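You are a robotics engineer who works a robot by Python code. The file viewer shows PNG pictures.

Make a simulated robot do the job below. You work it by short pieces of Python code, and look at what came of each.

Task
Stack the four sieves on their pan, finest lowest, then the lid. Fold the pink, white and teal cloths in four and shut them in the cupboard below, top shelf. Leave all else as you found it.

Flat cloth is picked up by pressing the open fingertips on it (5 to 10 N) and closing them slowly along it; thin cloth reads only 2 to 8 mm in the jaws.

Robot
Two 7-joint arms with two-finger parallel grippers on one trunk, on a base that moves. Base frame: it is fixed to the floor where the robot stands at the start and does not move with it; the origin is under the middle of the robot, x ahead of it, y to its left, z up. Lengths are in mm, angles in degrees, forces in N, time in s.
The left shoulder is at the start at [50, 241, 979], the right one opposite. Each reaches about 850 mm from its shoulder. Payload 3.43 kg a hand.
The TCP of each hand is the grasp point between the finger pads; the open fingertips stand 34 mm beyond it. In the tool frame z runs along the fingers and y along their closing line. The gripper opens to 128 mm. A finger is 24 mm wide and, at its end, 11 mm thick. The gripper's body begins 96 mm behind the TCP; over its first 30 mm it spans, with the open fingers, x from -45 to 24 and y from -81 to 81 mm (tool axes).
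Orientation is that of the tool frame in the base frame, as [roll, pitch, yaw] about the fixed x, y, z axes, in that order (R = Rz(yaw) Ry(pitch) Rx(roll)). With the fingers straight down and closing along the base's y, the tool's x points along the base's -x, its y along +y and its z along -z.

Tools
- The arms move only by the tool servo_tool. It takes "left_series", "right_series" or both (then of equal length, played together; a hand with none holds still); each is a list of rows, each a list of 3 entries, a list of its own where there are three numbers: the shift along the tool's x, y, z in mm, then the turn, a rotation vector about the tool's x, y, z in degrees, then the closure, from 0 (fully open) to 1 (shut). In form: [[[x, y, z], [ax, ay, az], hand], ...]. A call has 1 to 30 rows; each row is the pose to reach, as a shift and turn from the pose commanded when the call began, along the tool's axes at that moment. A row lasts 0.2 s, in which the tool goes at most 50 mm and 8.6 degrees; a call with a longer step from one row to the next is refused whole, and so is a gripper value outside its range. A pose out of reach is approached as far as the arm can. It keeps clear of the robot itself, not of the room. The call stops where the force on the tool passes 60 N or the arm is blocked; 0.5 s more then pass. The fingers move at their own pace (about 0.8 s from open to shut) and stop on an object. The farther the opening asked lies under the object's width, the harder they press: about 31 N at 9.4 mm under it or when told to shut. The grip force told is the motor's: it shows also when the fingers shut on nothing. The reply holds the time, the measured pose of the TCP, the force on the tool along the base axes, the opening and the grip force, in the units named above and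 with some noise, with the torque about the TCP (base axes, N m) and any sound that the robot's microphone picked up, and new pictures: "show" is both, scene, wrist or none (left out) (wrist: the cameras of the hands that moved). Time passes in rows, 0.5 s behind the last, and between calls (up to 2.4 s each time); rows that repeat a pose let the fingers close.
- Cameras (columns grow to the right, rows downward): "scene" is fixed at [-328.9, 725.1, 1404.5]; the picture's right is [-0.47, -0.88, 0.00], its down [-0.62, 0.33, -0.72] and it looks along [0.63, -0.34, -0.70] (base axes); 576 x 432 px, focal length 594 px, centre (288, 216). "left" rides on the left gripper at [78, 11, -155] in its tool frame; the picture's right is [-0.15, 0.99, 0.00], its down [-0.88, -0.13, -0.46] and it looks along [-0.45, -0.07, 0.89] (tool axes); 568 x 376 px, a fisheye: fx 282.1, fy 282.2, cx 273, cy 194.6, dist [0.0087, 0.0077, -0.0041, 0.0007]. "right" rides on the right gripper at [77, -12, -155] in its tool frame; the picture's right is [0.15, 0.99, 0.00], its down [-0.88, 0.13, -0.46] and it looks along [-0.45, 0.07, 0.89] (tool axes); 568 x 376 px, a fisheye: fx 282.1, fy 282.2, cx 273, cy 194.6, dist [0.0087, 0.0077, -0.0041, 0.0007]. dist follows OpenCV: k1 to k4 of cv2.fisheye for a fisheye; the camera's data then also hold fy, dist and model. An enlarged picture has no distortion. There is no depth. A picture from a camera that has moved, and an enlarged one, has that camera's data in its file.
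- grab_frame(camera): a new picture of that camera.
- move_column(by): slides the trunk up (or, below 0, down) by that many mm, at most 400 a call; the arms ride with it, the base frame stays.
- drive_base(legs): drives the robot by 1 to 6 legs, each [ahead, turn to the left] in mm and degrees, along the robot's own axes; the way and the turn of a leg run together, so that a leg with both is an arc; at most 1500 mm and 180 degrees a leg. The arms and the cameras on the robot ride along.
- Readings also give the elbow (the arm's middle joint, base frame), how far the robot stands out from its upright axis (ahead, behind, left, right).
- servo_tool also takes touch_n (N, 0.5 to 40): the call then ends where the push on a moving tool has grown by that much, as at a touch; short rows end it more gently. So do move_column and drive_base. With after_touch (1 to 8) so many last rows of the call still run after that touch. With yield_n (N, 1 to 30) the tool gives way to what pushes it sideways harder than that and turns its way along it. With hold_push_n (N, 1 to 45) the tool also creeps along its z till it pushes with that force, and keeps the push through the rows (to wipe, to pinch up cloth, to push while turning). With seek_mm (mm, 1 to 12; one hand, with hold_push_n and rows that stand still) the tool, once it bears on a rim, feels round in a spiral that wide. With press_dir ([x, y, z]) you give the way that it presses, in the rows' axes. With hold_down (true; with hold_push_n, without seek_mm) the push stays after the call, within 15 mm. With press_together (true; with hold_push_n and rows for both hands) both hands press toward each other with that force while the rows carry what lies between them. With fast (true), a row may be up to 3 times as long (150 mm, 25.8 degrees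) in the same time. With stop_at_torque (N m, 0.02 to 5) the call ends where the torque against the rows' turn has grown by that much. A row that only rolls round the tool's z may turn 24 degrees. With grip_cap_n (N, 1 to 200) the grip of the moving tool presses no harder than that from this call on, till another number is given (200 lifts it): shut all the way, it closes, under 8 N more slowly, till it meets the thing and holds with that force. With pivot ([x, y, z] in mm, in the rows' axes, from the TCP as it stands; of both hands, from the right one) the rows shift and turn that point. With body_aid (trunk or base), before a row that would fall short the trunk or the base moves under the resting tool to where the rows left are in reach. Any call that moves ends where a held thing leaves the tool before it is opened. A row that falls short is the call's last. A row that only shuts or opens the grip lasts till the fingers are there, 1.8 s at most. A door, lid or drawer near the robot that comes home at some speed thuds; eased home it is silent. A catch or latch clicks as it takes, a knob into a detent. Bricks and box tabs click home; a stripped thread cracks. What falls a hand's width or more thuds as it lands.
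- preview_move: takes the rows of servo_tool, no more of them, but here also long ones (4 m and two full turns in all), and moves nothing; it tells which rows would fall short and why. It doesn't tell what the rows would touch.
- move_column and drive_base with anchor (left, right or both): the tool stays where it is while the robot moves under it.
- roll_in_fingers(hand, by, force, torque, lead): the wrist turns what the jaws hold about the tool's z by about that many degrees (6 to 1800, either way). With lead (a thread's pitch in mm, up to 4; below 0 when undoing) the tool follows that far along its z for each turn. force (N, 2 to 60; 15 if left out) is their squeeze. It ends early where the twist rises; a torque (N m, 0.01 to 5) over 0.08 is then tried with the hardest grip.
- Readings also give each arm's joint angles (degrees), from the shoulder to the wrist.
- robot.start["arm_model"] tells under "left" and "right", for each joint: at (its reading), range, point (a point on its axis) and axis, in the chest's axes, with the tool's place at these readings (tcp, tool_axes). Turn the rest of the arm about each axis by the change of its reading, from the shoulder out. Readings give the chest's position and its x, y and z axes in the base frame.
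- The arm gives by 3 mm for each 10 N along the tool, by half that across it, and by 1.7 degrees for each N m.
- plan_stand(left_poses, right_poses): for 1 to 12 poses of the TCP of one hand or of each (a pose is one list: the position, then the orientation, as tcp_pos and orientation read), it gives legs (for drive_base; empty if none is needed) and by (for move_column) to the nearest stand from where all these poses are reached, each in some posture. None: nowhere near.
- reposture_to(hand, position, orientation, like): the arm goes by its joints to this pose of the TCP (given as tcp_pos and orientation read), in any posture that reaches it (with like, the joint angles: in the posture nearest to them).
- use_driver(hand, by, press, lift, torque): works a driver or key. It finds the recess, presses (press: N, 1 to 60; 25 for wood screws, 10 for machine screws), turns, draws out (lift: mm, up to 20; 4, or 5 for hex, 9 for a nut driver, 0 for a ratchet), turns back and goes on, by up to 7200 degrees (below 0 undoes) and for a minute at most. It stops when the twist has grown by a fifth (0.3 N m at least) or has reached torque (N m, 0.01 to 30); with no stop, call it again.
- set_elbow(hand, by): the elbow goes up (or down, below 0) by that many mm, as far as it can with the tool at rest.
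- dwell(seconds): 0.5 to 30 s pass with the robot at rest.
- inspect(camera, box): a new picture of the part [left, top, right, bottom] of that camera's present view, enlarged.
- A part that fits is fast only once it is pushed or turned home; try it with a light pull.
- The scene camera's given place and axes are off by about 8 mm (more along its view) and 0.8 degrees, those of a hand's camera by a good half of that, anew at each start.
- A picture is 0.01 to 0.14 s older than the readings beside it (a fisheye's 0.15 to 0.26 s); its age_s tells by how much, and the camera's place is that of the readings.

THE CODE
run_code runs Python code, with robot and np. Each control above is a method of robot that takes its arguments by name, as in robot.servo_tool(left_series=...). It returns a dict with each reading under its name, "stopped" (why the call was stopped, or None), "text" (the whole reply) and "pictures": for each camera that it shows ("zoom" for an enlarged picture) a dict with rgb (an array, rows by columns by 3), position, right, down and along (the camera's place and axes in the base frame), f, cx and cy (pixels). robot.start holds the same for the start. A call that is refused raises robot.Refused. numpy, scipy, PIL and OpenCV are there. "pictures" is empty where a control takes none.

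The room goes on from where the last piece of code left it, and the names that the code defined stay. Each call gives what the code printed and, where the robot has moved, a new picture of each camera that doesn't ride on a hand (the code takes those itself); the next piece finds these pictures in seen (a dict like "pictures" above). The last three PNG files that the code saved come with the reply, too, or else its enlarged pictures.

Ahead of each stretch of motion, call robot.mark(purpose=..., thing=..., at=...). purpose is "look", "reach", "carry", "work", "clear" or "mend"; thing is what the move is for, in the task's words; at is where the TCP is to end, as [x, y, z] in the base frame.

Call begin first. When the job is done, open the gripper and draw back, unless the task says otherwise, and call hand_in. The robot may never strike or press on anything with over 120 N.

Request:
begin()

```text
The code runs in /workdir/runs/start0.
time: 0.0
left_tcp_pos: [278.6, 425.1, 644.7]
left_orientation: [180.0, 0.1, 179.9]
left_wrist_force: [0.0, 0.0, 0.0]
left_moment: [0.0, 0.0, 0.0]
left_gripper_width: 128.0
left_finger_force: 0.1
left_joint angles: [7.4, 104.5, -38.2, 126.8, 83.2, -57.0, 32.9]
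left_elbow: [57.0, 544.0, 1046.0]
right_tcp_pos: [492.2, 6.3, 680.5]
right_orientation: [180.0, 0.0, 179.9]
right_wrist_force: [0.0, 0.0, 0.0]
right_moment: [0.0, 0.0, 0.0]
right_gripper_width: 128.0
right_finger_force: 0.0
right_joint angles: [82.6, 7.5, -90.9, 74.2, -96.6, 86.3, -112.8]
right_elbow: [357.0, -262.0, 938.0]
trunk travel left (down, up): [-150.0, 251.0]
robot x, y, heading: [4.5, -1.1, 0.0]
stands out: [540.0, 280.0, 610.0, 320.0]
chest position: [-0.0, 0.0, 978.8]
chest axes: [[1.0, 0.0, 0.0], [0.0, 1.0, 0.0], [0.0, 0.0, 1.0]]
at 0 s; pictures: scene
```

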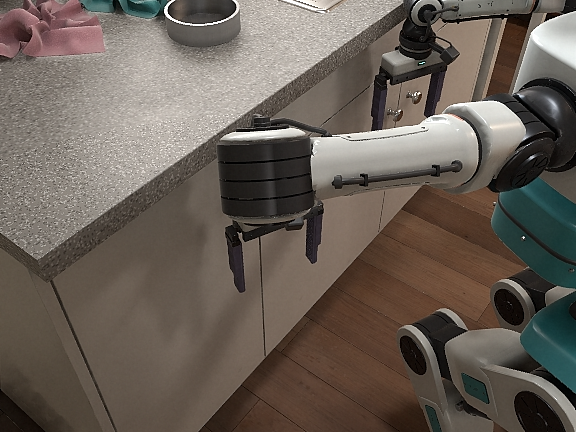

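```python
import json
from PIL import Image
s=robot.start
for k,v in s.items():
    if k=='pictures':
        for c,p in v.items():
            print(c,{kk:(vv if kk!='rgb' else vv.shape) for kk,vv in p.items()})
    else: print(k,v)
for c in ['left','right','scene']:
    r=robot.grab_frame(camera=c)
    p=r['pictures'][c]
    print(c,{kk:(vv if kk!='rgb' else vv.shape) for kk,vv in p.items()})
    Image.fromarray(p['rgb']).resize((p['rgb'].shape[1]*2,p['rgb'].shape[0]*2),Image.LANCZOS).save(f'{c}.png')
print([m for m in dir(robot) if not m.startswith('_')])
```

```text
stopped None
text time: 0.0
left_tcp_pos: [278.6, 425.1, 644.7]
left_orientation: [180.0, 0.1, 179.9]
left_wrist_force: [0.0, 0.0, 0.0]
left_moment: [0.0, 0.0, 0.0]
left_gripper_width: 128.0
left_finger_force: 0.1
left_joint angles: [7.4, 104.5, -38.2, 126.8, 83.2, -57.0, 32.9]
left_elbow: [57.0, 544.0, 1046.0]
right_tcp_pos: [492.2, 6.3, 680.5]
right_orientation: [180.0, 0.0, 179.9]
right_wrist_force: [0.0, 0.0, 0.0]
right_moment: [0.0, 0.0, 0.0]
right_gripper_width: 128.0
right_finger_force: 0.0
right_joint angles: [82.6, 7.5, -90.9, 74.2, -96.6, 86.3, -112.8]
right_elbow: [357.0, -262.0, 938.0]
trunk travel left (down, up): [-150.0, 251.0]
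robot x, y, heading: [4.5, -1.1, 0.0]
stands out: [540.0, 280.0, 610.0, 320.0]
chest position: [-0.0, 0.0, 978.8]
chest axes: [[1.0, 0.0, 0.0], [0.0, 1.0, 0.0], [0.0, 0.0, 1.0]]
time 0.0
left_tcp_pos [278.6, 425.1, 644.7]
left_orientation [180.0, 0.1, 179.9]
left_wrist_force [0.0, 0.0, 0.0]
left_moment [0.0, 0.0, 0.0]
left_gripper_width 128.0
left_finger_force 0.1
left_joint angles [7.4, 104.5, -38.2, 126.8, 83.2, -57.0, 32.9]
left_elbow [57.0, 544.0, 1046.0]
right_tcp_pos [492.2, 6.3, 680.5]
right_orientation [180.0, 0.0, 179.9]
right_wrist_force [0.0, 0.0, 0.0]
right_moment [0.0, 0.0, 0.0]
right_gripper_width 128.0
right_finger_force 0.0
right_joint angles [82.6, 7.5, -90.9, 74.2, -96.6, 86.3, -112.8]
right_elbow [357.0, -262.0, 938.0]
trunk travel left (down, up) [-150.0, 251.0]
robot x, y, heading [4.5, -1.1, 0.0]
stands out [540.0, 280.0, 610.0, 320.0]
chest position [-0.0, 0.0, 978.8]
chest axes [[1.0, 0.0, 0.0], [0.0, 1.0, 0.0], [0.0, 0.0, 1.0]]
scene {'position': array([-328.9,  725.1, 1404.5]), 'right': array([-0.4677, -0.8839,  0.    ]), 'down': array([-0.6166,  0.3263, -0.7165]), 'along': array([ 0.6333, -0.3351, -0.6976]), 'f': 593.5, 'cx': 288.0, 'cy': 216.0, 'age_s': 0.035, 'rgb': (432, 576, 3)}
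right {'position': array([414.9,  -5.3, 836.2]), 'right': array([-1.445e-01,  9.895e-01, -9.000e-04]), 'down': array([0.8803, 0.129 , 0.4565]), 'along': array([ 0.4518,  0.0651, -0.8897]), 'f': 282.1, 'cx': 273.0, 'cy': 194.6, 'fy': 282.2, 'dist': array([ 0.0087,  0.0077, -0.0041,  0.0007]), 'model': 'fisheye', 'age_s': 0.202, 'rgb': (376, 568, 3)}
left {'position': array([200.8, 436.6, 800.8]), 'right': array([1.48e-01, 9.89e-01, 2.00e-04]), 'down': array([ 0.8789, -0.1316,  0.4585]), 'along': array([ 0.4535, -0.0678, -0.8887]), 'f': 282.1, 'cx': 273.0, 'cy': 194.6, 'fy': 282.2, 'dist': array([ 0.0087,  0.0077, -0.0041,  0.0007]), 'model': 'fisheye', 'age_s': 0.214, 'rgb': (376, 568, 3)}
arm_model {'left': {'at': [7.35, 104.5, -38.24, 126.82, 83.24, -56.98, 32.91], 'range': [[-66.0, 170.0], [-23.0, 147.0], [-147.0, 147.0], [2.0, 144.0], [-164.0, 164.0], [-115.0, 115.0], [-172.0, 172.0]], 'point': [[50.0, 176.7, 0.0], [50.0, 241.1, 0.0], [47.0, 331.2, 23.1], [57.2, 544.4, 67.1], [134.5, 517.9, 12.9], [278.2, 424.9, -98.1], [278.3, 424.9, -153.1]], 'axis': [[0.0, -1.0, 0.0], [0.9918, 0.0, 0.1279], [0.032, -0.9681, -0.2483], [-0.5166, 0.1967, -0.8334], [-0.7042, 0.4562, 0.5441], [-0.5446, -0.8387, -0.0016], [-0.0017, -0.0008, 1.0]], 'slides': [False, False, False, False, False, False, False], 'tcp': [278.6, 425.1, -334.1], 'tool_axes': [[-1.0, 0.0015, -0.0017], [0.0015, 1.0, 0.0008], [0.0017, 0.0008, -1.0]]}, 'right': {'at': [82.57, 7.46, -90.86, 74.25, -96.59, 86.25, -112.84], 'range': [[-66.0, 170.0], [-23.0, 147.0], [-147.0, 147.0], [2.0, 144.0], [-164.0, 164.0], [-115.0, 115.0], [-172.0, 172.0]], 'point': [[50.0, -176.8, 0.0], [50.0, -241.2, 0.0], [141.4, -253.2, -11.9], [357.3, -261.6, -40.4], [412.9, -181.2, -49.0], [492.3, 6.2, -62.3], [492.3, 6.2, -117.3]], 'axis':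 [[0.0, -1.0, 0.0], [-0.1294, 0.0, -0.9916], [0.9832, -0.1299, -0.1283], [0.1313, 0.0148, 0.9912], [0.389, 0.9189, -0.0653], [-0.9209, 0.3899, 0.0004], [-0.0003, 0.0002, -1.0]], 'slides': [False, False, False, False, False, False, False], 'tcp': [492.2, 6.3, -298.3], 'tool_axes': [[-1.0, 0.0018, 0.0003], [0.0018, 1.0, 0.0002], [-0.0003, 0.0002, -1.0]]}}
left {'position': array([200.8, 436.6, 800.8]), 'right': array([1.48e-01, 9.89e-01, 2.00e-04]), 'down': array([ 0.8789, -0.1316,  0.4585]), 'along': array([ 0.4535, -0.0678, -0.8887]), 'f': 282.1, 'cx': 273.0, 'cy': 194.6, 'fy': 282.2, 'dist': array([ 0.0087,  0.0077, -0.0041,  0.0007]), 'model': 'fisheye', 'age_s': 0.214, 'rgb': (376, 568, 3)}
right {'position': array([414.9,  -5.3, 836.2]), 'right': array([-1.445e-01,  9.895e-01, -9.000e-04]), 'down': array([0.8803, 0.129 , 0.4565]), 'along': array([ 0.4518,  0.0651, -0.8897]), 'f': 282.1, 'cx': 273.0, 'cy': 194.6, 'fy': 282.2, 'dist': array([ 0.0087,  0.0077, -0.0041,  0.0007]), 'model': 'fisheye', 'age_s': 0.202, 'rgb': (376, 568, 3)}
scene {'position': array([-328.9,  725.1, 1404.5]), 'right': array([-0.4677, -0.8839,  0.    ]), 'down': array([-0.6166,  0.3263, -0.7165]), 'along': array([ 0.6333, -0.3351, -0.6976]), 'f': 593.5, 'cx': 288.0, 'cy': 216.0, 'age_s': 0.035, 'rgb': (432, 576, 3)}
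['Refused', 'start']
at 0 s; pictures: left.png, right.png, scene.png
```

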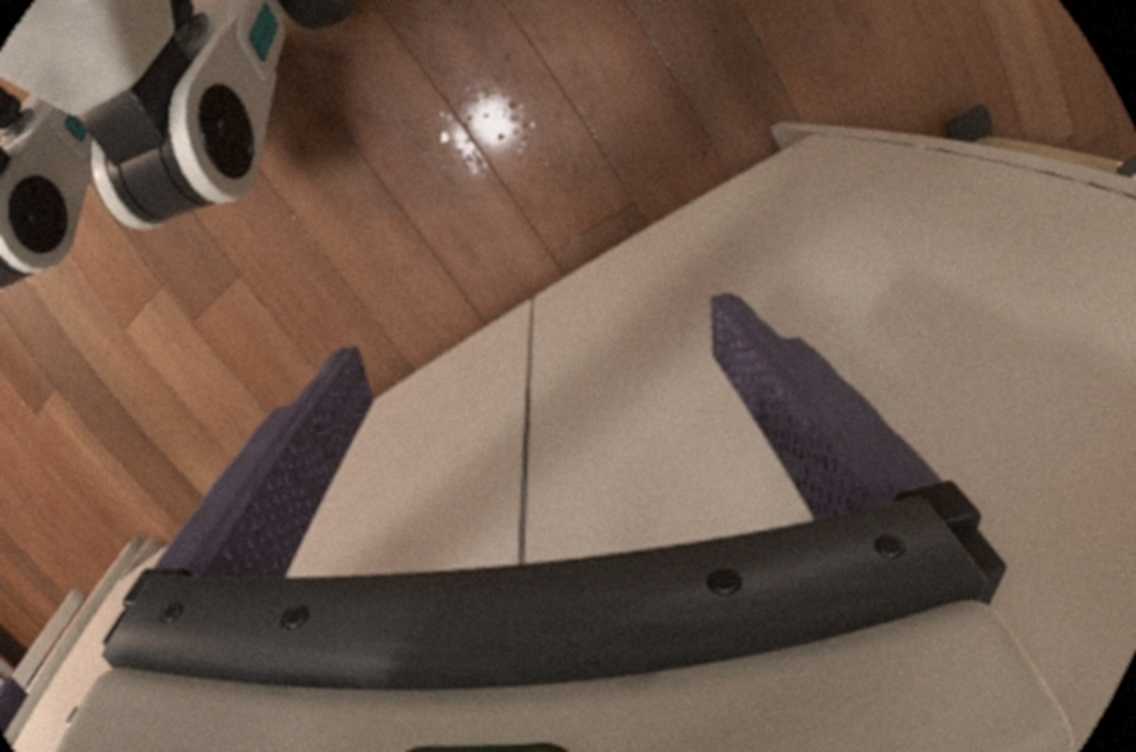

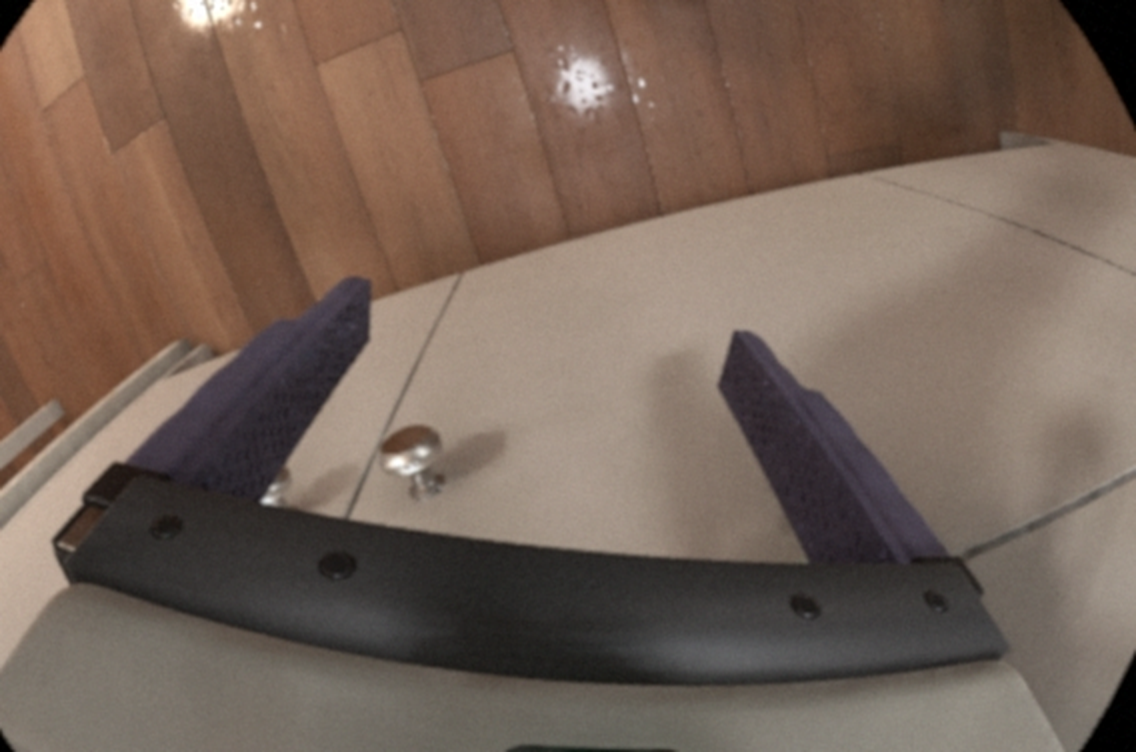

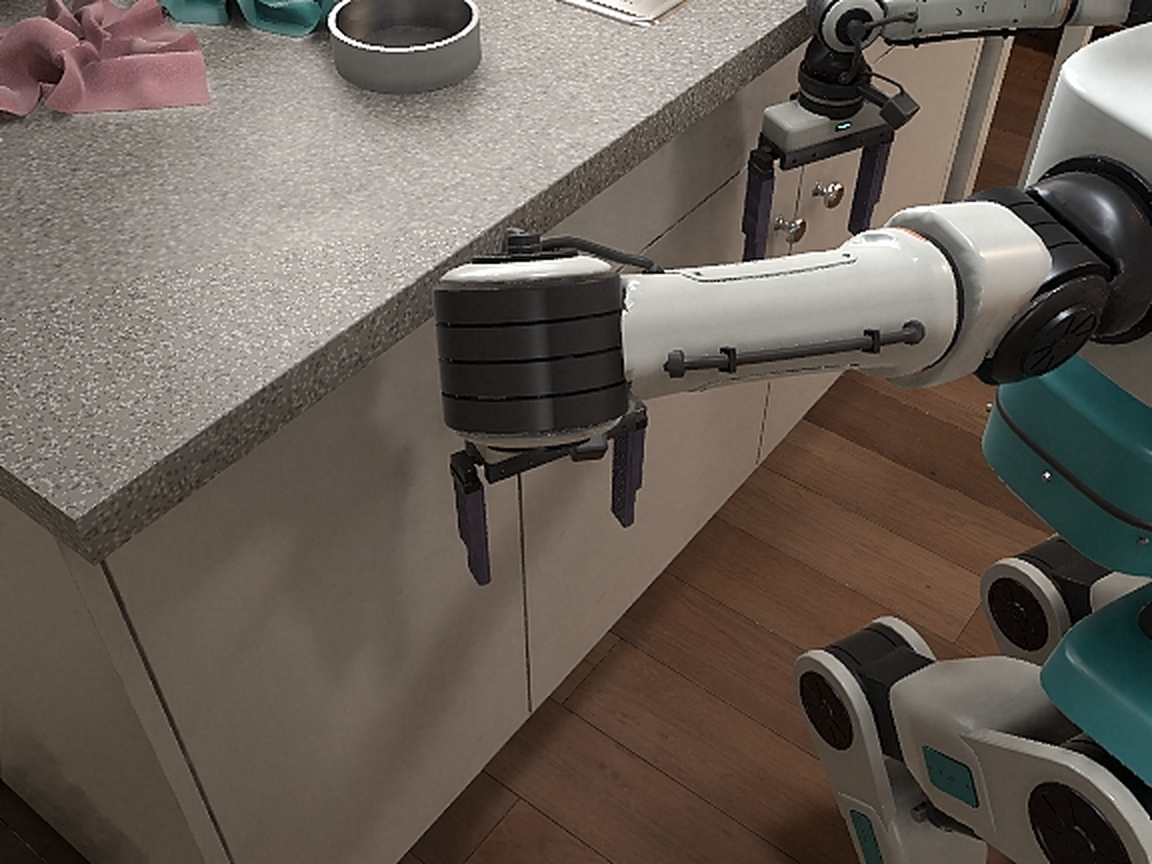

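```python
lib = r'''
import numpy as np, cv2
from PIL import Image, ImageDraw
from scipy.spatial.transform import Rotation as Rot, Slerp
np.set_printoptions(precision=1,suppress=True,linewidth=160)
def ray(p,u,v):
    if p.get('model')=='fisheye':
        x=(u-p['cx'])/p['f']; y=(v-p['cy'])/p['fy']
        td=np.hypot(x,y); th=td; k=p['dist']
        for _ in range(20):
            f=th*(1+k[0]*th**2+k[1]*th**4+k[2]*th**6+k[3]*th**8)-td
            th-=f/(1+3*k[0]*th**2+5*k[1]*th**4+7*k[2]*th**6+9*k[3]*th**8)
        s=np.sin(th)/td if td>1e-9 else 1
        d=np.array([x*s,y*s,np.cos(th)])
    else:
        d=np.array([(u-p['cx'])/p['f'],(v-p['cy'])/p.get('fy',p['f']),1.])
    d=d[0]*np.array(p['right'])+d[1]*np.array(p['down'])+d[2]*np.array(p['along'])
    return np.array(p['position'],float),d/np.linalg.norm(d)
def onz(p,u,v,z):
    o,d=ray(p,u,v); return o+d*(z-o[2])/d[2]
def onplane(p,u,v,P,n):
    o,d=ray(p,u,v); return o+d*np.dot(np.array(P)-o,n)/np.dot(d,n)
def proj(p,X):
    X=np.asarray(X,float); q=X-np.array(p['position'])
    x=q@np.array(p['right']);y=q@np.array(p['down']);z=q@np.array(p['along'])
    if p.get('model')=='fisheye':
        r=np.hypot(x,y); th=np.arctan2(r,z); k=p['dist']
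        td=th*(1+k[0]*th**2+k[1]*th**4+k[2]*th**6+k[3]*th**8)
        s=td/np.maximum(r,1e-9)
        return np.stack([p['cx']+p['f']*x*s,p['cy']+p['fy']*y*s],-1)
    return np.stack([p['cx']+p['f']*x/z,p['cy']+p.get('fy',p['f'])*y/z],-1)
def tri(obs):
    A=np.zeros((3,3));b=np.zeros(3);R=[]
    for p,u,v in obs:
        o,d=ray(p,u,v);M=np.eye(3)-np.outer(d,d);A+=M;b+=M@o;R.append((o,M))
    X=np.linalg.solve(A,b)
    return X,[round(float(np.linalg.norm(M@(X-o))),1) for o,M in R]
def save(p,name,k=2):
    a=p['rgb'] if isinstance(p,dict) else p
    Image.fromarray(a).resize((int(a.shape[1]*k),int(a.shape[0]*k)),Image.LANCZOS).save(name)
'''
open('lib.py','w').write(lib); exec(lib)
def grab(c): return robot.grab_frame(camera=c)['pictures'][c]
def zoom(c,box): return robot.inspect(camera=c,box=[int(b) for b in box])['pictures']['zoom']
S0=grab('scene');L0=grab('left');R0=grab('right')
print('knob',tri([(S0,790/2,230/2),(R0,411/2,450/2)]))
print('knob2',tri([(S0,829/2,194/2),(R0,272/2,485/2)]))
print('seam bottom',tri([(S0,530/2,712/2),(L0,532/2,300/2),(R0,880/2,180/2)]))
print('seam2 bottom',tri([(S0,760/2,460/2),(R0,460/2,273/2)]))
for z in (750,800,850,900):
    print(z,[onz(S0,u/2,v/2,z) for u,v in [(80,520),(440,262),(806,8),(0,465)]])
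z1=zoom('scene',[0,0,288,216]); save(z1,'z1.png',2); print({k:v for k,v in z1.items() if k!='rgb'},z1['rgb'].shape)
z2=zoom('scene',[260,0,548,216]); save(z2,'z2.png',2)
```

```text
knob (array([589.2, -51.3, 591.9]), [3.9, 3.9])
knob2 (array([ 626.1, -135. ,  595.7]), [3.7, 3.7])
seam bottom (array([390. , 403.7, 192.5]), [11.9, 13.7, 6.6])
seam2 bottom (array([614.4, -81.8, 166.5]), [3.8, 3.8])
750 [array([353.8, 776. , 750. ]), array([523.8, 416.5, 750. ]), array([ 801.7, -198. ,  750. ]), array([440.2, 819. , 750. ])]
800 [array([301.6, 772.2, 800. ]), array([458.7, 440.1, 800. ]), array([ 715.3, -127.5,  800. ]), array([381.4, 811.8, 800. ])]
850 [array([249.5, 768.3, 850. ]), array([393.5, 463.6, 850. ]), array([628.9, -57. , 850. ]), array([322.7, 804.6, 850. ])]
900 [array([197.3, 764.4, 900. ]), array([328.4, 487.2, 900. ]), array([542.6,  13.6, 900. ]), array([263.9, 797.4, 900. ])]
{'position': array([-328.9,  725.1, 1404.5]), 'right': array([-0.5, -0.9,  0. ]), 'down': array([-0.6,  0.3, -0.7]), 'along': array([ 0.6, -0.3, -0.7]), 'f': 1186.9, 'cx': 576.0, 'cy': 432.0, 'age_s': 0.035} (432, 576, 3)
at 0 s; pictures: z1.png, z2.png
```

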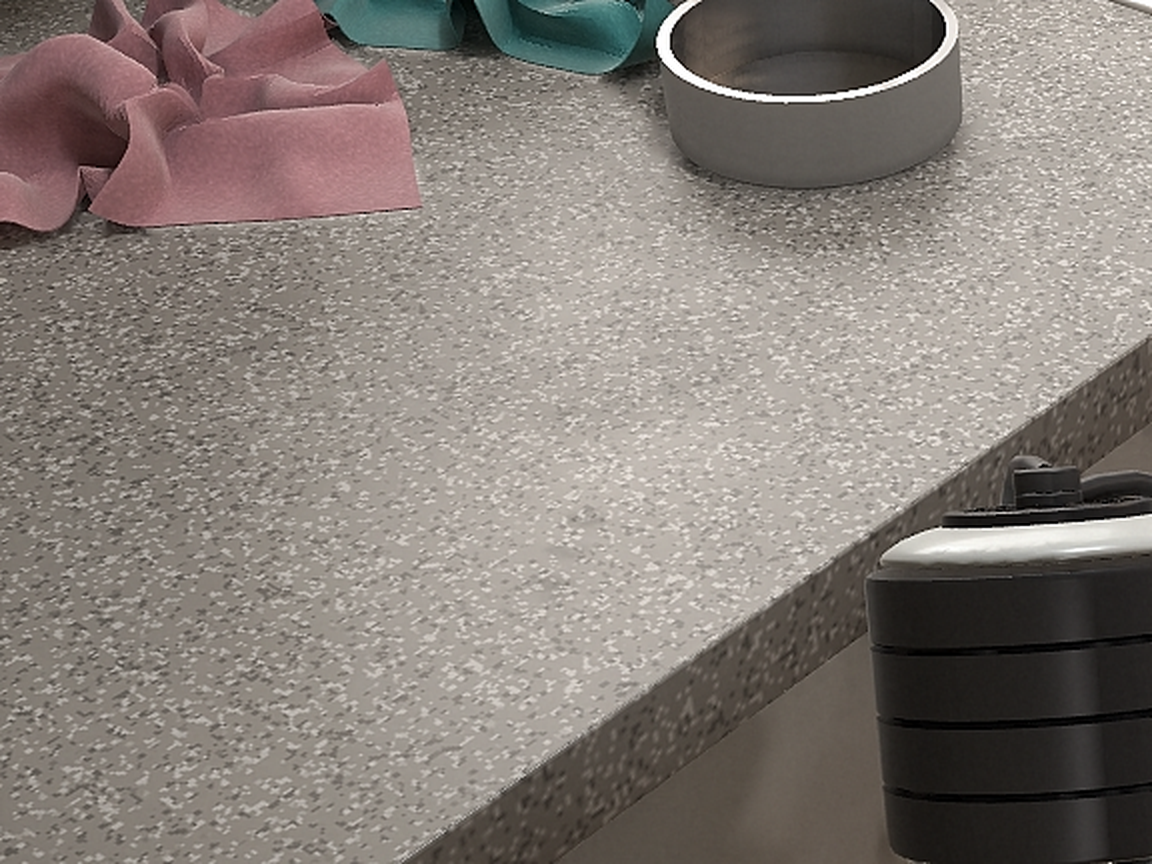

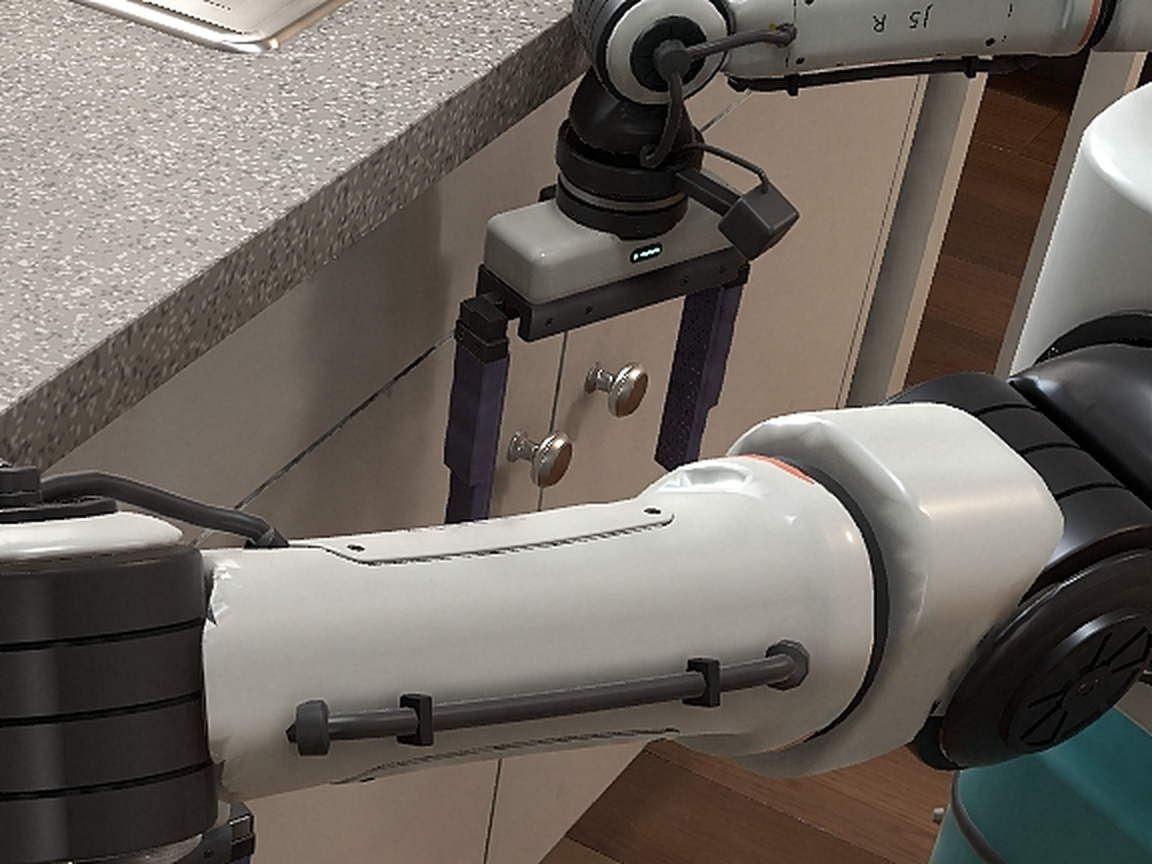

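```python
lib2 = r'''
from scipy.interpolate import PchipInterpolator
ST={'r':robot.start}
GR={'left':0.0,'right':0.0}
def upd(r):
    if 'left_tcp_pos' in r: ST['r']=r
    return r
def pose(h):
    r=ST['r']; return np.array(r[h+'_tcp_pos'],float),Rot.from_euler('xyz',r[h+'_orientation'],degrees=True).as_matrix()
def Rz(a): return Rot.from_euler('z',a,degrees=True).as_matrix()
def Ry(a): return Rot.from_euler('y',a,degrees=True).as_matrix()
def Rx(a): return Rot.from_euler('x',a,degrees=True).as_matrix()
DOWN=np.diag([-1.,1,-1])
def ori(yaw=0,tilt=0,spin=0):
    # fingers down, then tipped forward by tilt towards heading yaw; spin about the fingers (ccw seen from above)
    return Rz(yaw)@Ry(-tilt)@Rz(spin)@DOWN
def eul(R): return Rot.from_matrix(R).as_euler('xyz',degrees=True)
def ang(A,B): return np.degrees(np.linalg.norm(Rot.from_matrix(A.T@B).as_rotvec()))
def gw(w): return float(np.clip(1-w/128.,0,1))
def curves(W,step,rstep,ease=True,n=None):
    # W: {hand:[(p,R,g),...]} incl. start, equal counts -> sampled poses
    hs=list(W); m=len(W[hs[0]])
    d=[max(max(np.linalg.norm(W[h][i+1][0]-W[h][i][0])/step,ang(W[h][i][1],W[h][i+1][1])/rstep,0.3) for h in hs) for i in range(m-1)]
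    t=np.r_[0,np.cumsum(d)]
    F={}
    for h in hs:
        P=np.array([w[0] for w in W[h]]);G=np.array([w[2] for w in W[h]])
        fp=PchipInterpolator(t,P,axis=0) if m>2 else (lambda s,P=P: P[0]+np.outer(np.asarray(s)/t[-1],P[1]-P[0]))
        F[h]=(fp,Slerp(t,Rot.from_matrix(np.array([w[1] for w in W[h]]))),G)
    s=np.linspace(0,t[-1],600)
    c=np.zeros(599)+1e-6
    for h in hs:
        P=F[h][0](s);Q=F[h][1](s)
        c=np.maximum(c,np.maximum(np.linalg.norm(np.diff(P,axis=0),axis=1)/step,np.degrees((Q[:-1].inv()*Q[1:]).magnitude())/rstep))
    c=np.r_[0,np.cumsum(c)];L=c[-1]
    if n is None: n=max(1,int(np.ceil(L+(1.1 if ease and L>1.5 else 0))))
    w=np.ones(n)
    if ease and n>=3:
        w[0]=.55;w[-1]=.35
        if n>=6: w[-2]=.75
    while L*w.max()/w.sum()>1.0001:
        w=np.insert(w,len(w)//2,1.0)
    ss=np.clip(np.interp(np.cumsum(w)/w.sum()*L,c,s),0,t[-1])
    return {h:[(p,R,float(g)) for p,R,g in zip(F[h][0](ss),F[h][1](ss).as_matrix(),np.interp(ss,t,F[h][2]))] for h in hs}
def torows(p0,R0,seq):
    return [[[round(float(x),2) for x in R0.T@(p-p0)],[round(float(x),3) for x in np.degrees(Rot.from_matrix(R0.T@R).as_rotvec())],round(float(np.clip(g,0,1)),4)] for p,R,g in seq]
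CMD={}
def cmd(h):
    return CMD[h] if h in CMD else pose(h)
def fill(h,wps):
    p,R=cmd(h);g=GR[h];out=[(p,R,g)]
    for w in wps:
        w=tuple(w)+(None,)*(3-len(w))
        p=p if w[0] is None else np.array(w[0],float);R=R if w[1] is None else w[1];g=g if w[2] is None else w[2]
        out.append((p,R,g))
    return out
def brief(r,hs=('left','right')):
    if r.get('stopped'): print('STOPPED:',r['stopped'])
    for h in hs:
        print(' ',h,'uvz',toC(r[h+'_tcp_pos']),'ori',r[h+'_orientation'],'F',r[h+'_wrist_force'],'w',r[h+'_gripper_width'],'gf',r[h+'_finger_force'],'q',[int(x) for x in r[h+'_joint angles']],'elb',toC(r[h+'_elbow']).round())
    known=('time','left_','right_','trunk','robot x','stands','chest')
    for l in r['text'].split('\n'):
        if l and not l.startswith(known): print('  >',l)
def play(seqs,quiet=False,**kw):
    hs=list(seqs);N=len(seqs[hs[0]]);i=0
    while i<N:
        k=N-i if N-i<=30 else min(30,(N-i+1)//2 if N-i<=60 else 30)
        a={h+'_series':torows(*cmd(h),seqs[h][i:i+k]) for h in hs}
        r=upd(robot.servo_tool(**a,**kw))
        bad=False
        for h in hs:
            p,R,g=seqs[h][i+k-1];GR[h]=g;pm,Rm=pose(h)
            if r.get('stopped') or np.linalg.norm(pm-p)>6 or ang(R,Rm)>3 or any(x in kw for x in('hold_push_n','yield_n','body_aid','pivot')):
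                CMD.pop(h,None)
                if np.linalg.norm(pm-p)>6 or ang(R,Rm)>3:
                    print('  off target',h,(pm-p),round(ang(R,Rm),1));bad=True
            else: CMD[h]=(p,R)
        i+=k
        if r.get('stopped') or (bad and i<N): break
    if not quiet: brief(r,hs)
    return r
def plan(left=None,right=None,step=45,rstep=8,ease=True):
    W={h:fill(h,w) for h,w in (('left',left),('right',right)) if w}
    return curves(W,step,rstep,ease)
def go(left=None,right=None,step=45,rstep=8,ease=True,hold=0,**kw):
    S=plan(left,right,step,rstep,ease)
    for h in S: S[h]+= [S[h][-1]]*hold
    return play(S,**kw)
def go1(h,wps,**kw): return go(**{h:wps},**kw)
def prev(left=None,right=None,step=45,rstep=8):
    S=plan(left,right,step,rstep)
    N=len(list(S.values())[0]); idx=list(range(N)) if N<=30 else [int(round(x)) for x in np.linspace(0,N-1,30)]
    r=robot.preview_move(**{h+'_series':torows(*cmd(h),[S[h][i] for i in idx]) for h in S})
    print(N,'rows:',r['text']); return r
def grip(h,g,**kw):
    p,R=cmd(h); return play({h:[(p,R,g)]},**kw)
TH=[25.0]
def C(u,v,z): return Rz(TH[0])@np.array([u,v,z],float)
def toC(p): return Rz(TH[0]).T@np.array(p,float)
def O(yaw=0,tilt=0,spin=0): return ori(TH[0]+yaw,tilt,spin)
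def mark(purpose,thing,at): robot.mark(purpose=purpose,thing=thing,at=[round(float(x),1) for x in at])
def grab(c): return robot.grab_frame(camera=c)['pictures'][c]
def zoom(c,box): return robot.inspect(camera=c,box=[int(b) for b in box])['pictures']['zoom']
def column(by,**kw):
    r=upd(robot.move_column(by=by,**kw));CMD.clear();brief(r);print(r['trunk travel left (down, up)']);return r
def drive(legs,**kw):
    r=upd(robot.drive_base(legs=legs,**kw));CMD.clear();brief(r);print(r['robot x, y, heading'],toC(list(r['robot x, y, heading'][:2])+[0]),r['stands out']);return r
def fk(h,q,r=None):
    r=r or ST['r'];m=robot.start['arm_model'][h]
    pts=[np.array(x,float) for x in m['point']]+[np.array(m['tcp'],float)];ax=[np.array(a,float) for a in m['axis']];T=np.array(m['tool_axes'],float).T
    for i in range(7):
        Q=Rot.from_rotvec(ax[i]/np.linalg.norm(ax[i])*np.radians(q[i]-m['at'][i])).as_matrix()
        for j in range(i+1,8): pts[j]=pts[i]+Q@(pts[j]-pts[i])
        for j in range(i+1,7): ax[j]=Q@ax[j]
        T=Q@T
    A=np.array(r['chest axes']).T;c=np.array(r['chest position'])
    return np.array([c+A@p for p in pts]),A@T
'''
open('lib2.py','w').write(lib2); exec(lib2)
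print(toC(pose('left')[0]),toC(pose('right')[0]))
for z in (850,880):
    print(z,'edge',[toC(onz(S0,u/2,v/2,z)) for u,v in [(80,520),(440,262),(806,8),(0,465)]])
    print('pink',toC(onz(S0,50,30,z)),'pan',toC(onz(S0,203,32,z)),'sink',toC(onz(S0,325,12,z)))
print(toC([589.2,-51.3,591.9]),toC([626.1,-135,595.7]),toC([614.4,-81.8,166]),toC([390,403.7,192]))
print(robot.start['chest position'])
prev(left=[(C(380,270,760),O(-20,0)),(C(380,280,950),O(-10,10))],right=[(C(385,-200,780),O(-20,0)),(C(385,-230,950),O(-5,10))])
```

```text
[432.2 267.5 644.7] [ 448.7 -202.3  680.5]
850 edge [array([550.8, 590.9, 850. ]), array([552.6, 253.9, 850. ]), array([ 545.9, -317.4,  850. ]), array([632.5, 592.9, 850. ])]
pink [1044.6  205.7  850. ] pan [797.9  29.5 850. ] sink [ 656.2 -187.   850. ]
880 edge [array([521.4, 602. , 880. ]), array([523.2, 283.2, 880. ]), array([ 516.9, -257.2,  880. ]), array([598.7, 603.9, 880. ])]
pink [988.5 237.7 880. ] pan [755.2  71.  880. ] sink [ 621.2 -133.8  880. ]
[ 512.3 -295.5  591.9] [ 510.4 -387.   595.7] [ 522.3 -333.8  166. ] [524.1 201.1 192. ]
[-0.0, 0.0, 978.8]
9 rows: every row is in reach
at 0 s; pictures: scene
```

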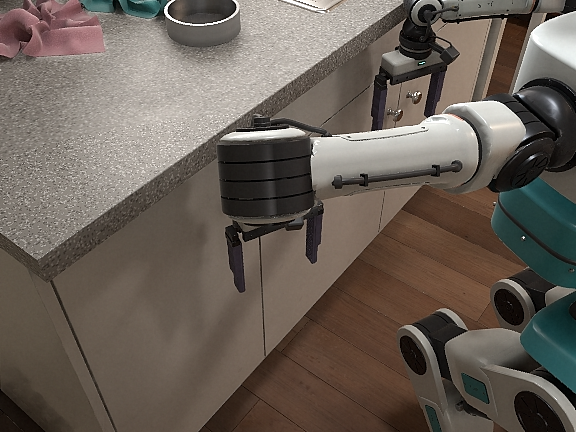

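```python
mark('reach','sieves',C(400,-230,1200))
r=go(left=[(C(385,270,740),O(-20,0)),(C(400,270,960),O(0,15))],right=[(C(385,-205,770),O(-20,0)),(C(400,-230,960),O(0,15))])
r=column(250)
L1=grab('left');R1=grab('right')
save(L1['rgb'][::-1,::-1],'l.png');save(R1['rgb'][::-1,::-1],'r.png')
```

```text
left uvz [399.6 269.4 959.7] ori [179.9, 14.7, -155.0] F [0.7, 1.4, 0.2] w 128.0 gf 0.0 q [48, 130, -15, 130, 125, -89, 45] elb [ 127.  470. 1124.]
  right uvz [ 400.  -230.3  960.2] ori [180.0, 14.9, -155.0] F [-0.5, 0.6, -0.8] w 128.0 gf 0.1 q [109, 21, -75, 93, -81, 100, -130] elb [ 155. -442. 1082.]
  > left joints allow a turn about the tool's z of: [230.0, -130.0]
  > right joints allow a turn about the tool's z of: [340.0, -40.0]
  left uvz [ 399.9  269.3 1209.5] ori [179.9, 14.7, -155.0] F [-0.7, -0.2, 0.4] w 128.0 gf 0.1 q [48, 130, -15, 130, 125, -89, 45] elb [ 127.  471. 1374.]
  right uvz [ 399.6 -230.1 1209.9] ori [-180.0, 14.9, -155.1] F [-0.7, 0.2, -0.6] w 128.0 gf 0.2 q [109, 21, -75, 93, -81, 100, -130] elb [ 154. -443. 1332.]
[-400.0, 1.0]
at 6 s; pictures: scene, l.png, r.png
```

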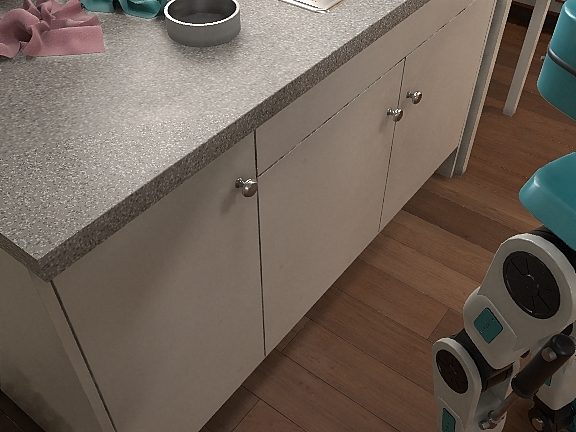

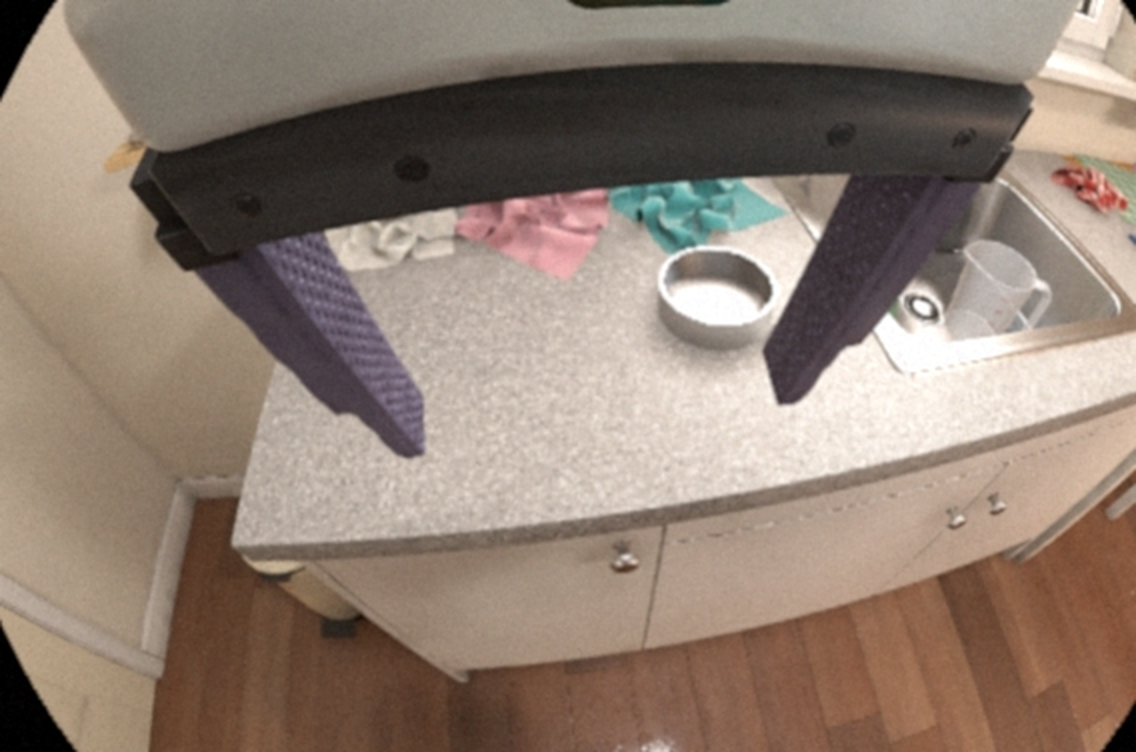

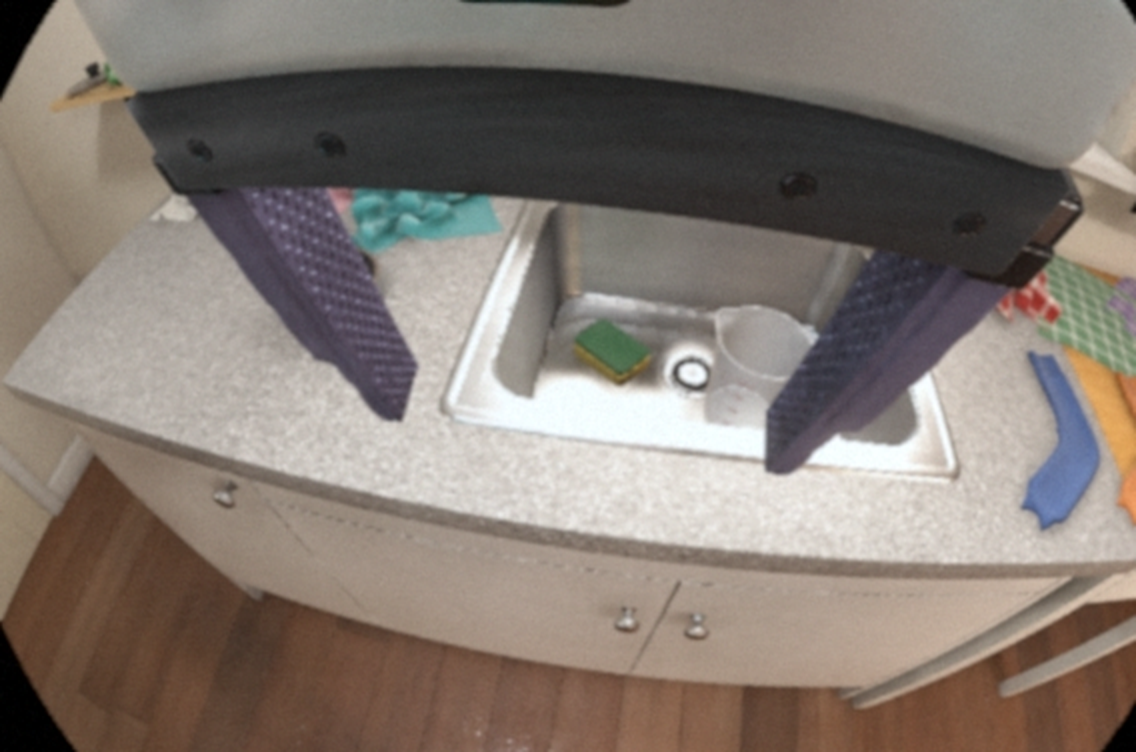

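```python
S1=grab('scene')
def fl(u,v): return 567-(u-0.5)/2, 375-(v-0.5)/2   # from flipped x2 picture
def sc(u,v): return u,v
print('corner',[toC(x) if i==0 else x for i,x in enumerate(tri([(S1,40,260.5),(L1,*fl(233,543)),(R1,*fl(5,382))]))])
print('knob',[toC(x) if i==0 else x for i,x in enumerate(tri([(S1,250,188),(L1,*fl(625,563)),(R1,*fl(223,497))]))])
print('knobs',[toC(x) if i==0 else x for i,x in enumerate(tri([(S1,397,115),(L1,*fl(955,520)),(R1,*fl(627,623))]))])
print('sinkc',[toC(x) if i==0 else x for i,x in enumerate(tri([(S1,326,12),(L1,*fl(905,374)),(R1,*fl(444,415))]))])
print('pinkc',[toC(x) if i==0 else x for i,x in enumerate(tri([(S1,105,52),(L1,*fl(565,281))]))])
print('tealc',[toC(x) if i==0 else x for i,x in enumerate(tri([(R1,*fl(501,231)),(L1,*fl(786,212))]))])
print('shelf',[toC(x) if i==0 else x for i,x in enumerate(tri([(R1,*fl(53,105)),(L1,*fl(106,163))]))])
z=zoom('right',[480,290,568,376]); save(z['rgb'][::-1,::-1],'a.png',2);print(z['rgb'].shape,z['f'],z['cx'],z['cy'])
z=zoom('left',[160,200,430,320]); save(z['rgb'][::-1,::-1],'b.png',2);print(z['rgb'].shape,z['f'],z['cx'],z['cy'])
z=zoom('scene',[150,0,250,75]); save(z,'c.png',2)
```

```text
corner [array([494.5, 609.9, 907. ]), [2.4, 8.2, 7.6]]
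knob [array([504.5, 237.9, 749.5]), [5.7, 9.0, 7.0]]
knobs [array([ 504.2, -294.1,  603.6]), [7.0, 9.1, 7.6]]
sinkc [array([579.9, -80.6, 915.1]), [4.5, 7.1, 5.2]]
pinkc [array([812.6, 250.4, 898.6]), [0.2, 0.2]]
tealc [array([871.6, -61.6, 922.3]), [6.2, 6.2]]
shelf [array([ 934.9,  855.3, 1134.9]), [3.1, 3.1]]
(568, 568, 3) 331.7 -143.5 -143.5
(568, 568, 3) 505.7 229.3 143.8
at 6 s; pictures: a.png, b.png, c.png
```

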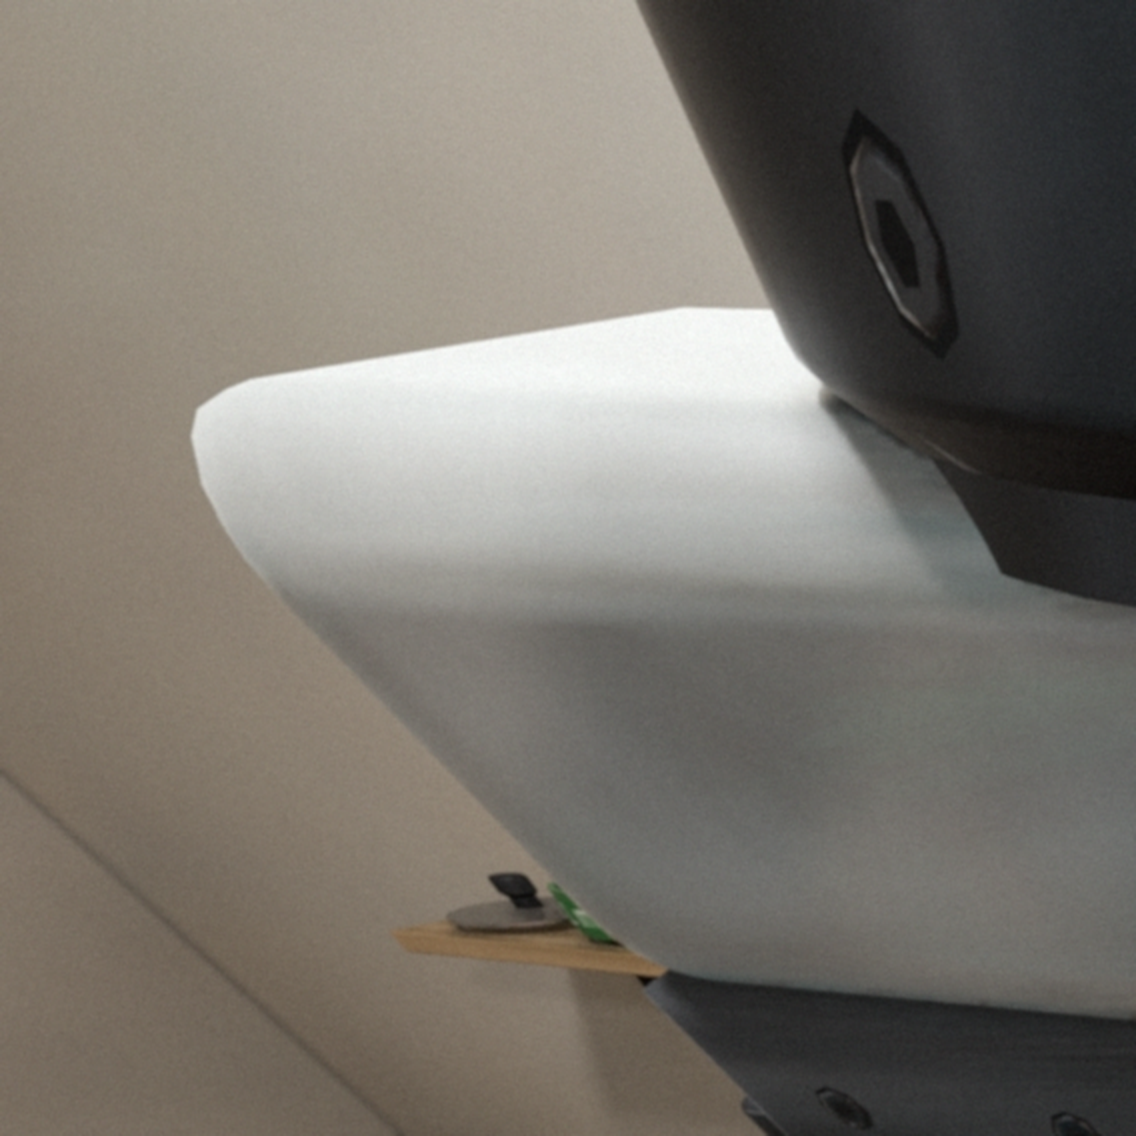

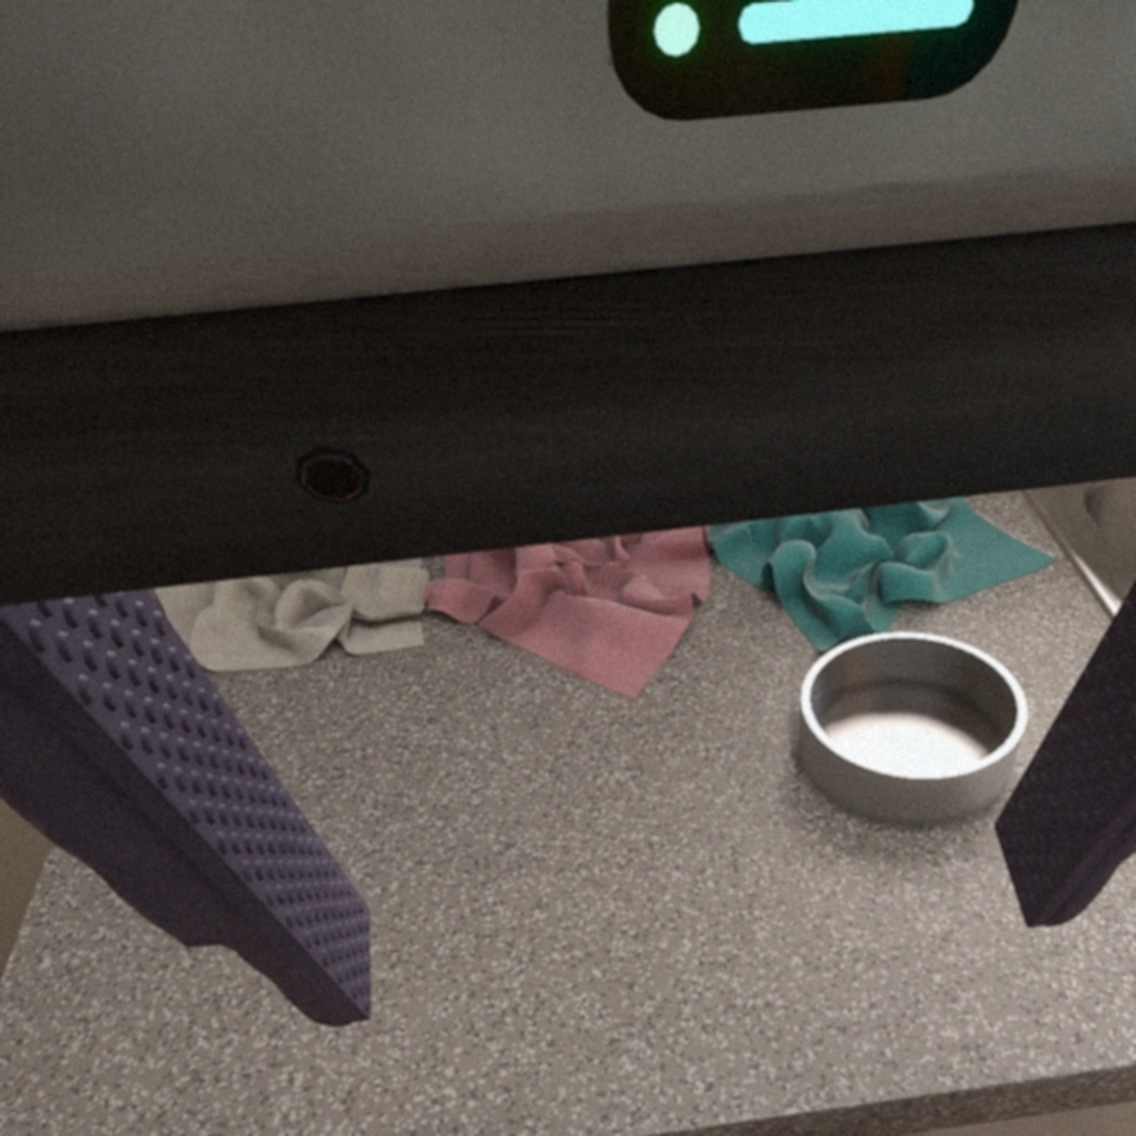

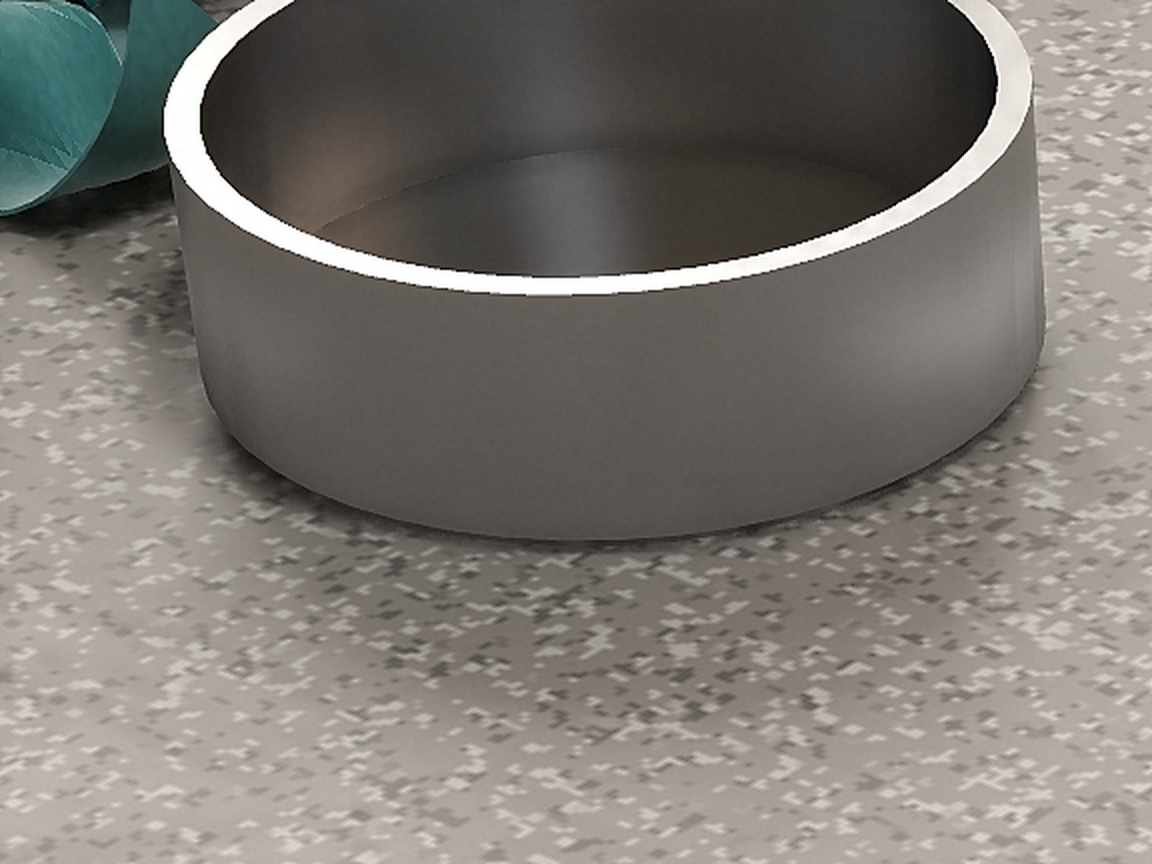

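```python
print(ST['r']['stands out'])
print('room corner',toC(onz(L1,*fl(195,500),0)),toC(onz(L1,*fl(160,680),0)),toC(onz(L1,*fl(150,745),0)),'bin',toC(onz(L1,*fl(338,628),20)),'cab foot',toC(onz(L1,*fl(462,683),0)))
Lw=[(C(470,330,1330),O(10,52))];Rw=[(C(500,-60,1330),O(20,52))]
prev(left=Lw,right=Rw)
mark('look','sieves',Lw[0][0])
r=go(left=Lw,right=Rw)
L2=grab('left');R2=grab('right')
save(L2['rgb'][::-1,::-1],'l.png');save(R2['rgb'][::-1,::-1],'r.png')
```

```text
[510.0, 280.0, 550.0, 400.0]
room corner [1110.  1476.2    0. ] [ 523.4 1484.1    0. ] [ 332.  1498.5    0. ] bin [686.5 903.3  20. ] cab foot [537.5 591.5   0. ]
7 rows: every row is in reach
  left uvz [ 469.2  330.2 1330.8] ori [179.9, 52.2, -145.1] F [-0.4, 1.7, 1.1] w 128.0 gf 0.1 q [62, 132, -15, 128, 100, -80, 50] elb [  90.  481. 1341.]
  right uvz [ 499.4  -59.2 1330.6] ori [179.9, 52.1, -134.9] F [-0.2, 1.0, 0.6] w 128.0 gf 0.0 q [113, 5, -70, 87, -102, 73, -135] elb [ 194. -369. 1359.]
  > left joints allow a turn about the tool's z of: [220.0, -120.0]
  > right joints allow a turn about the tool's z of: [320.0, -30.0]
at 8 s; pictures: scene, l.png, r.png
```

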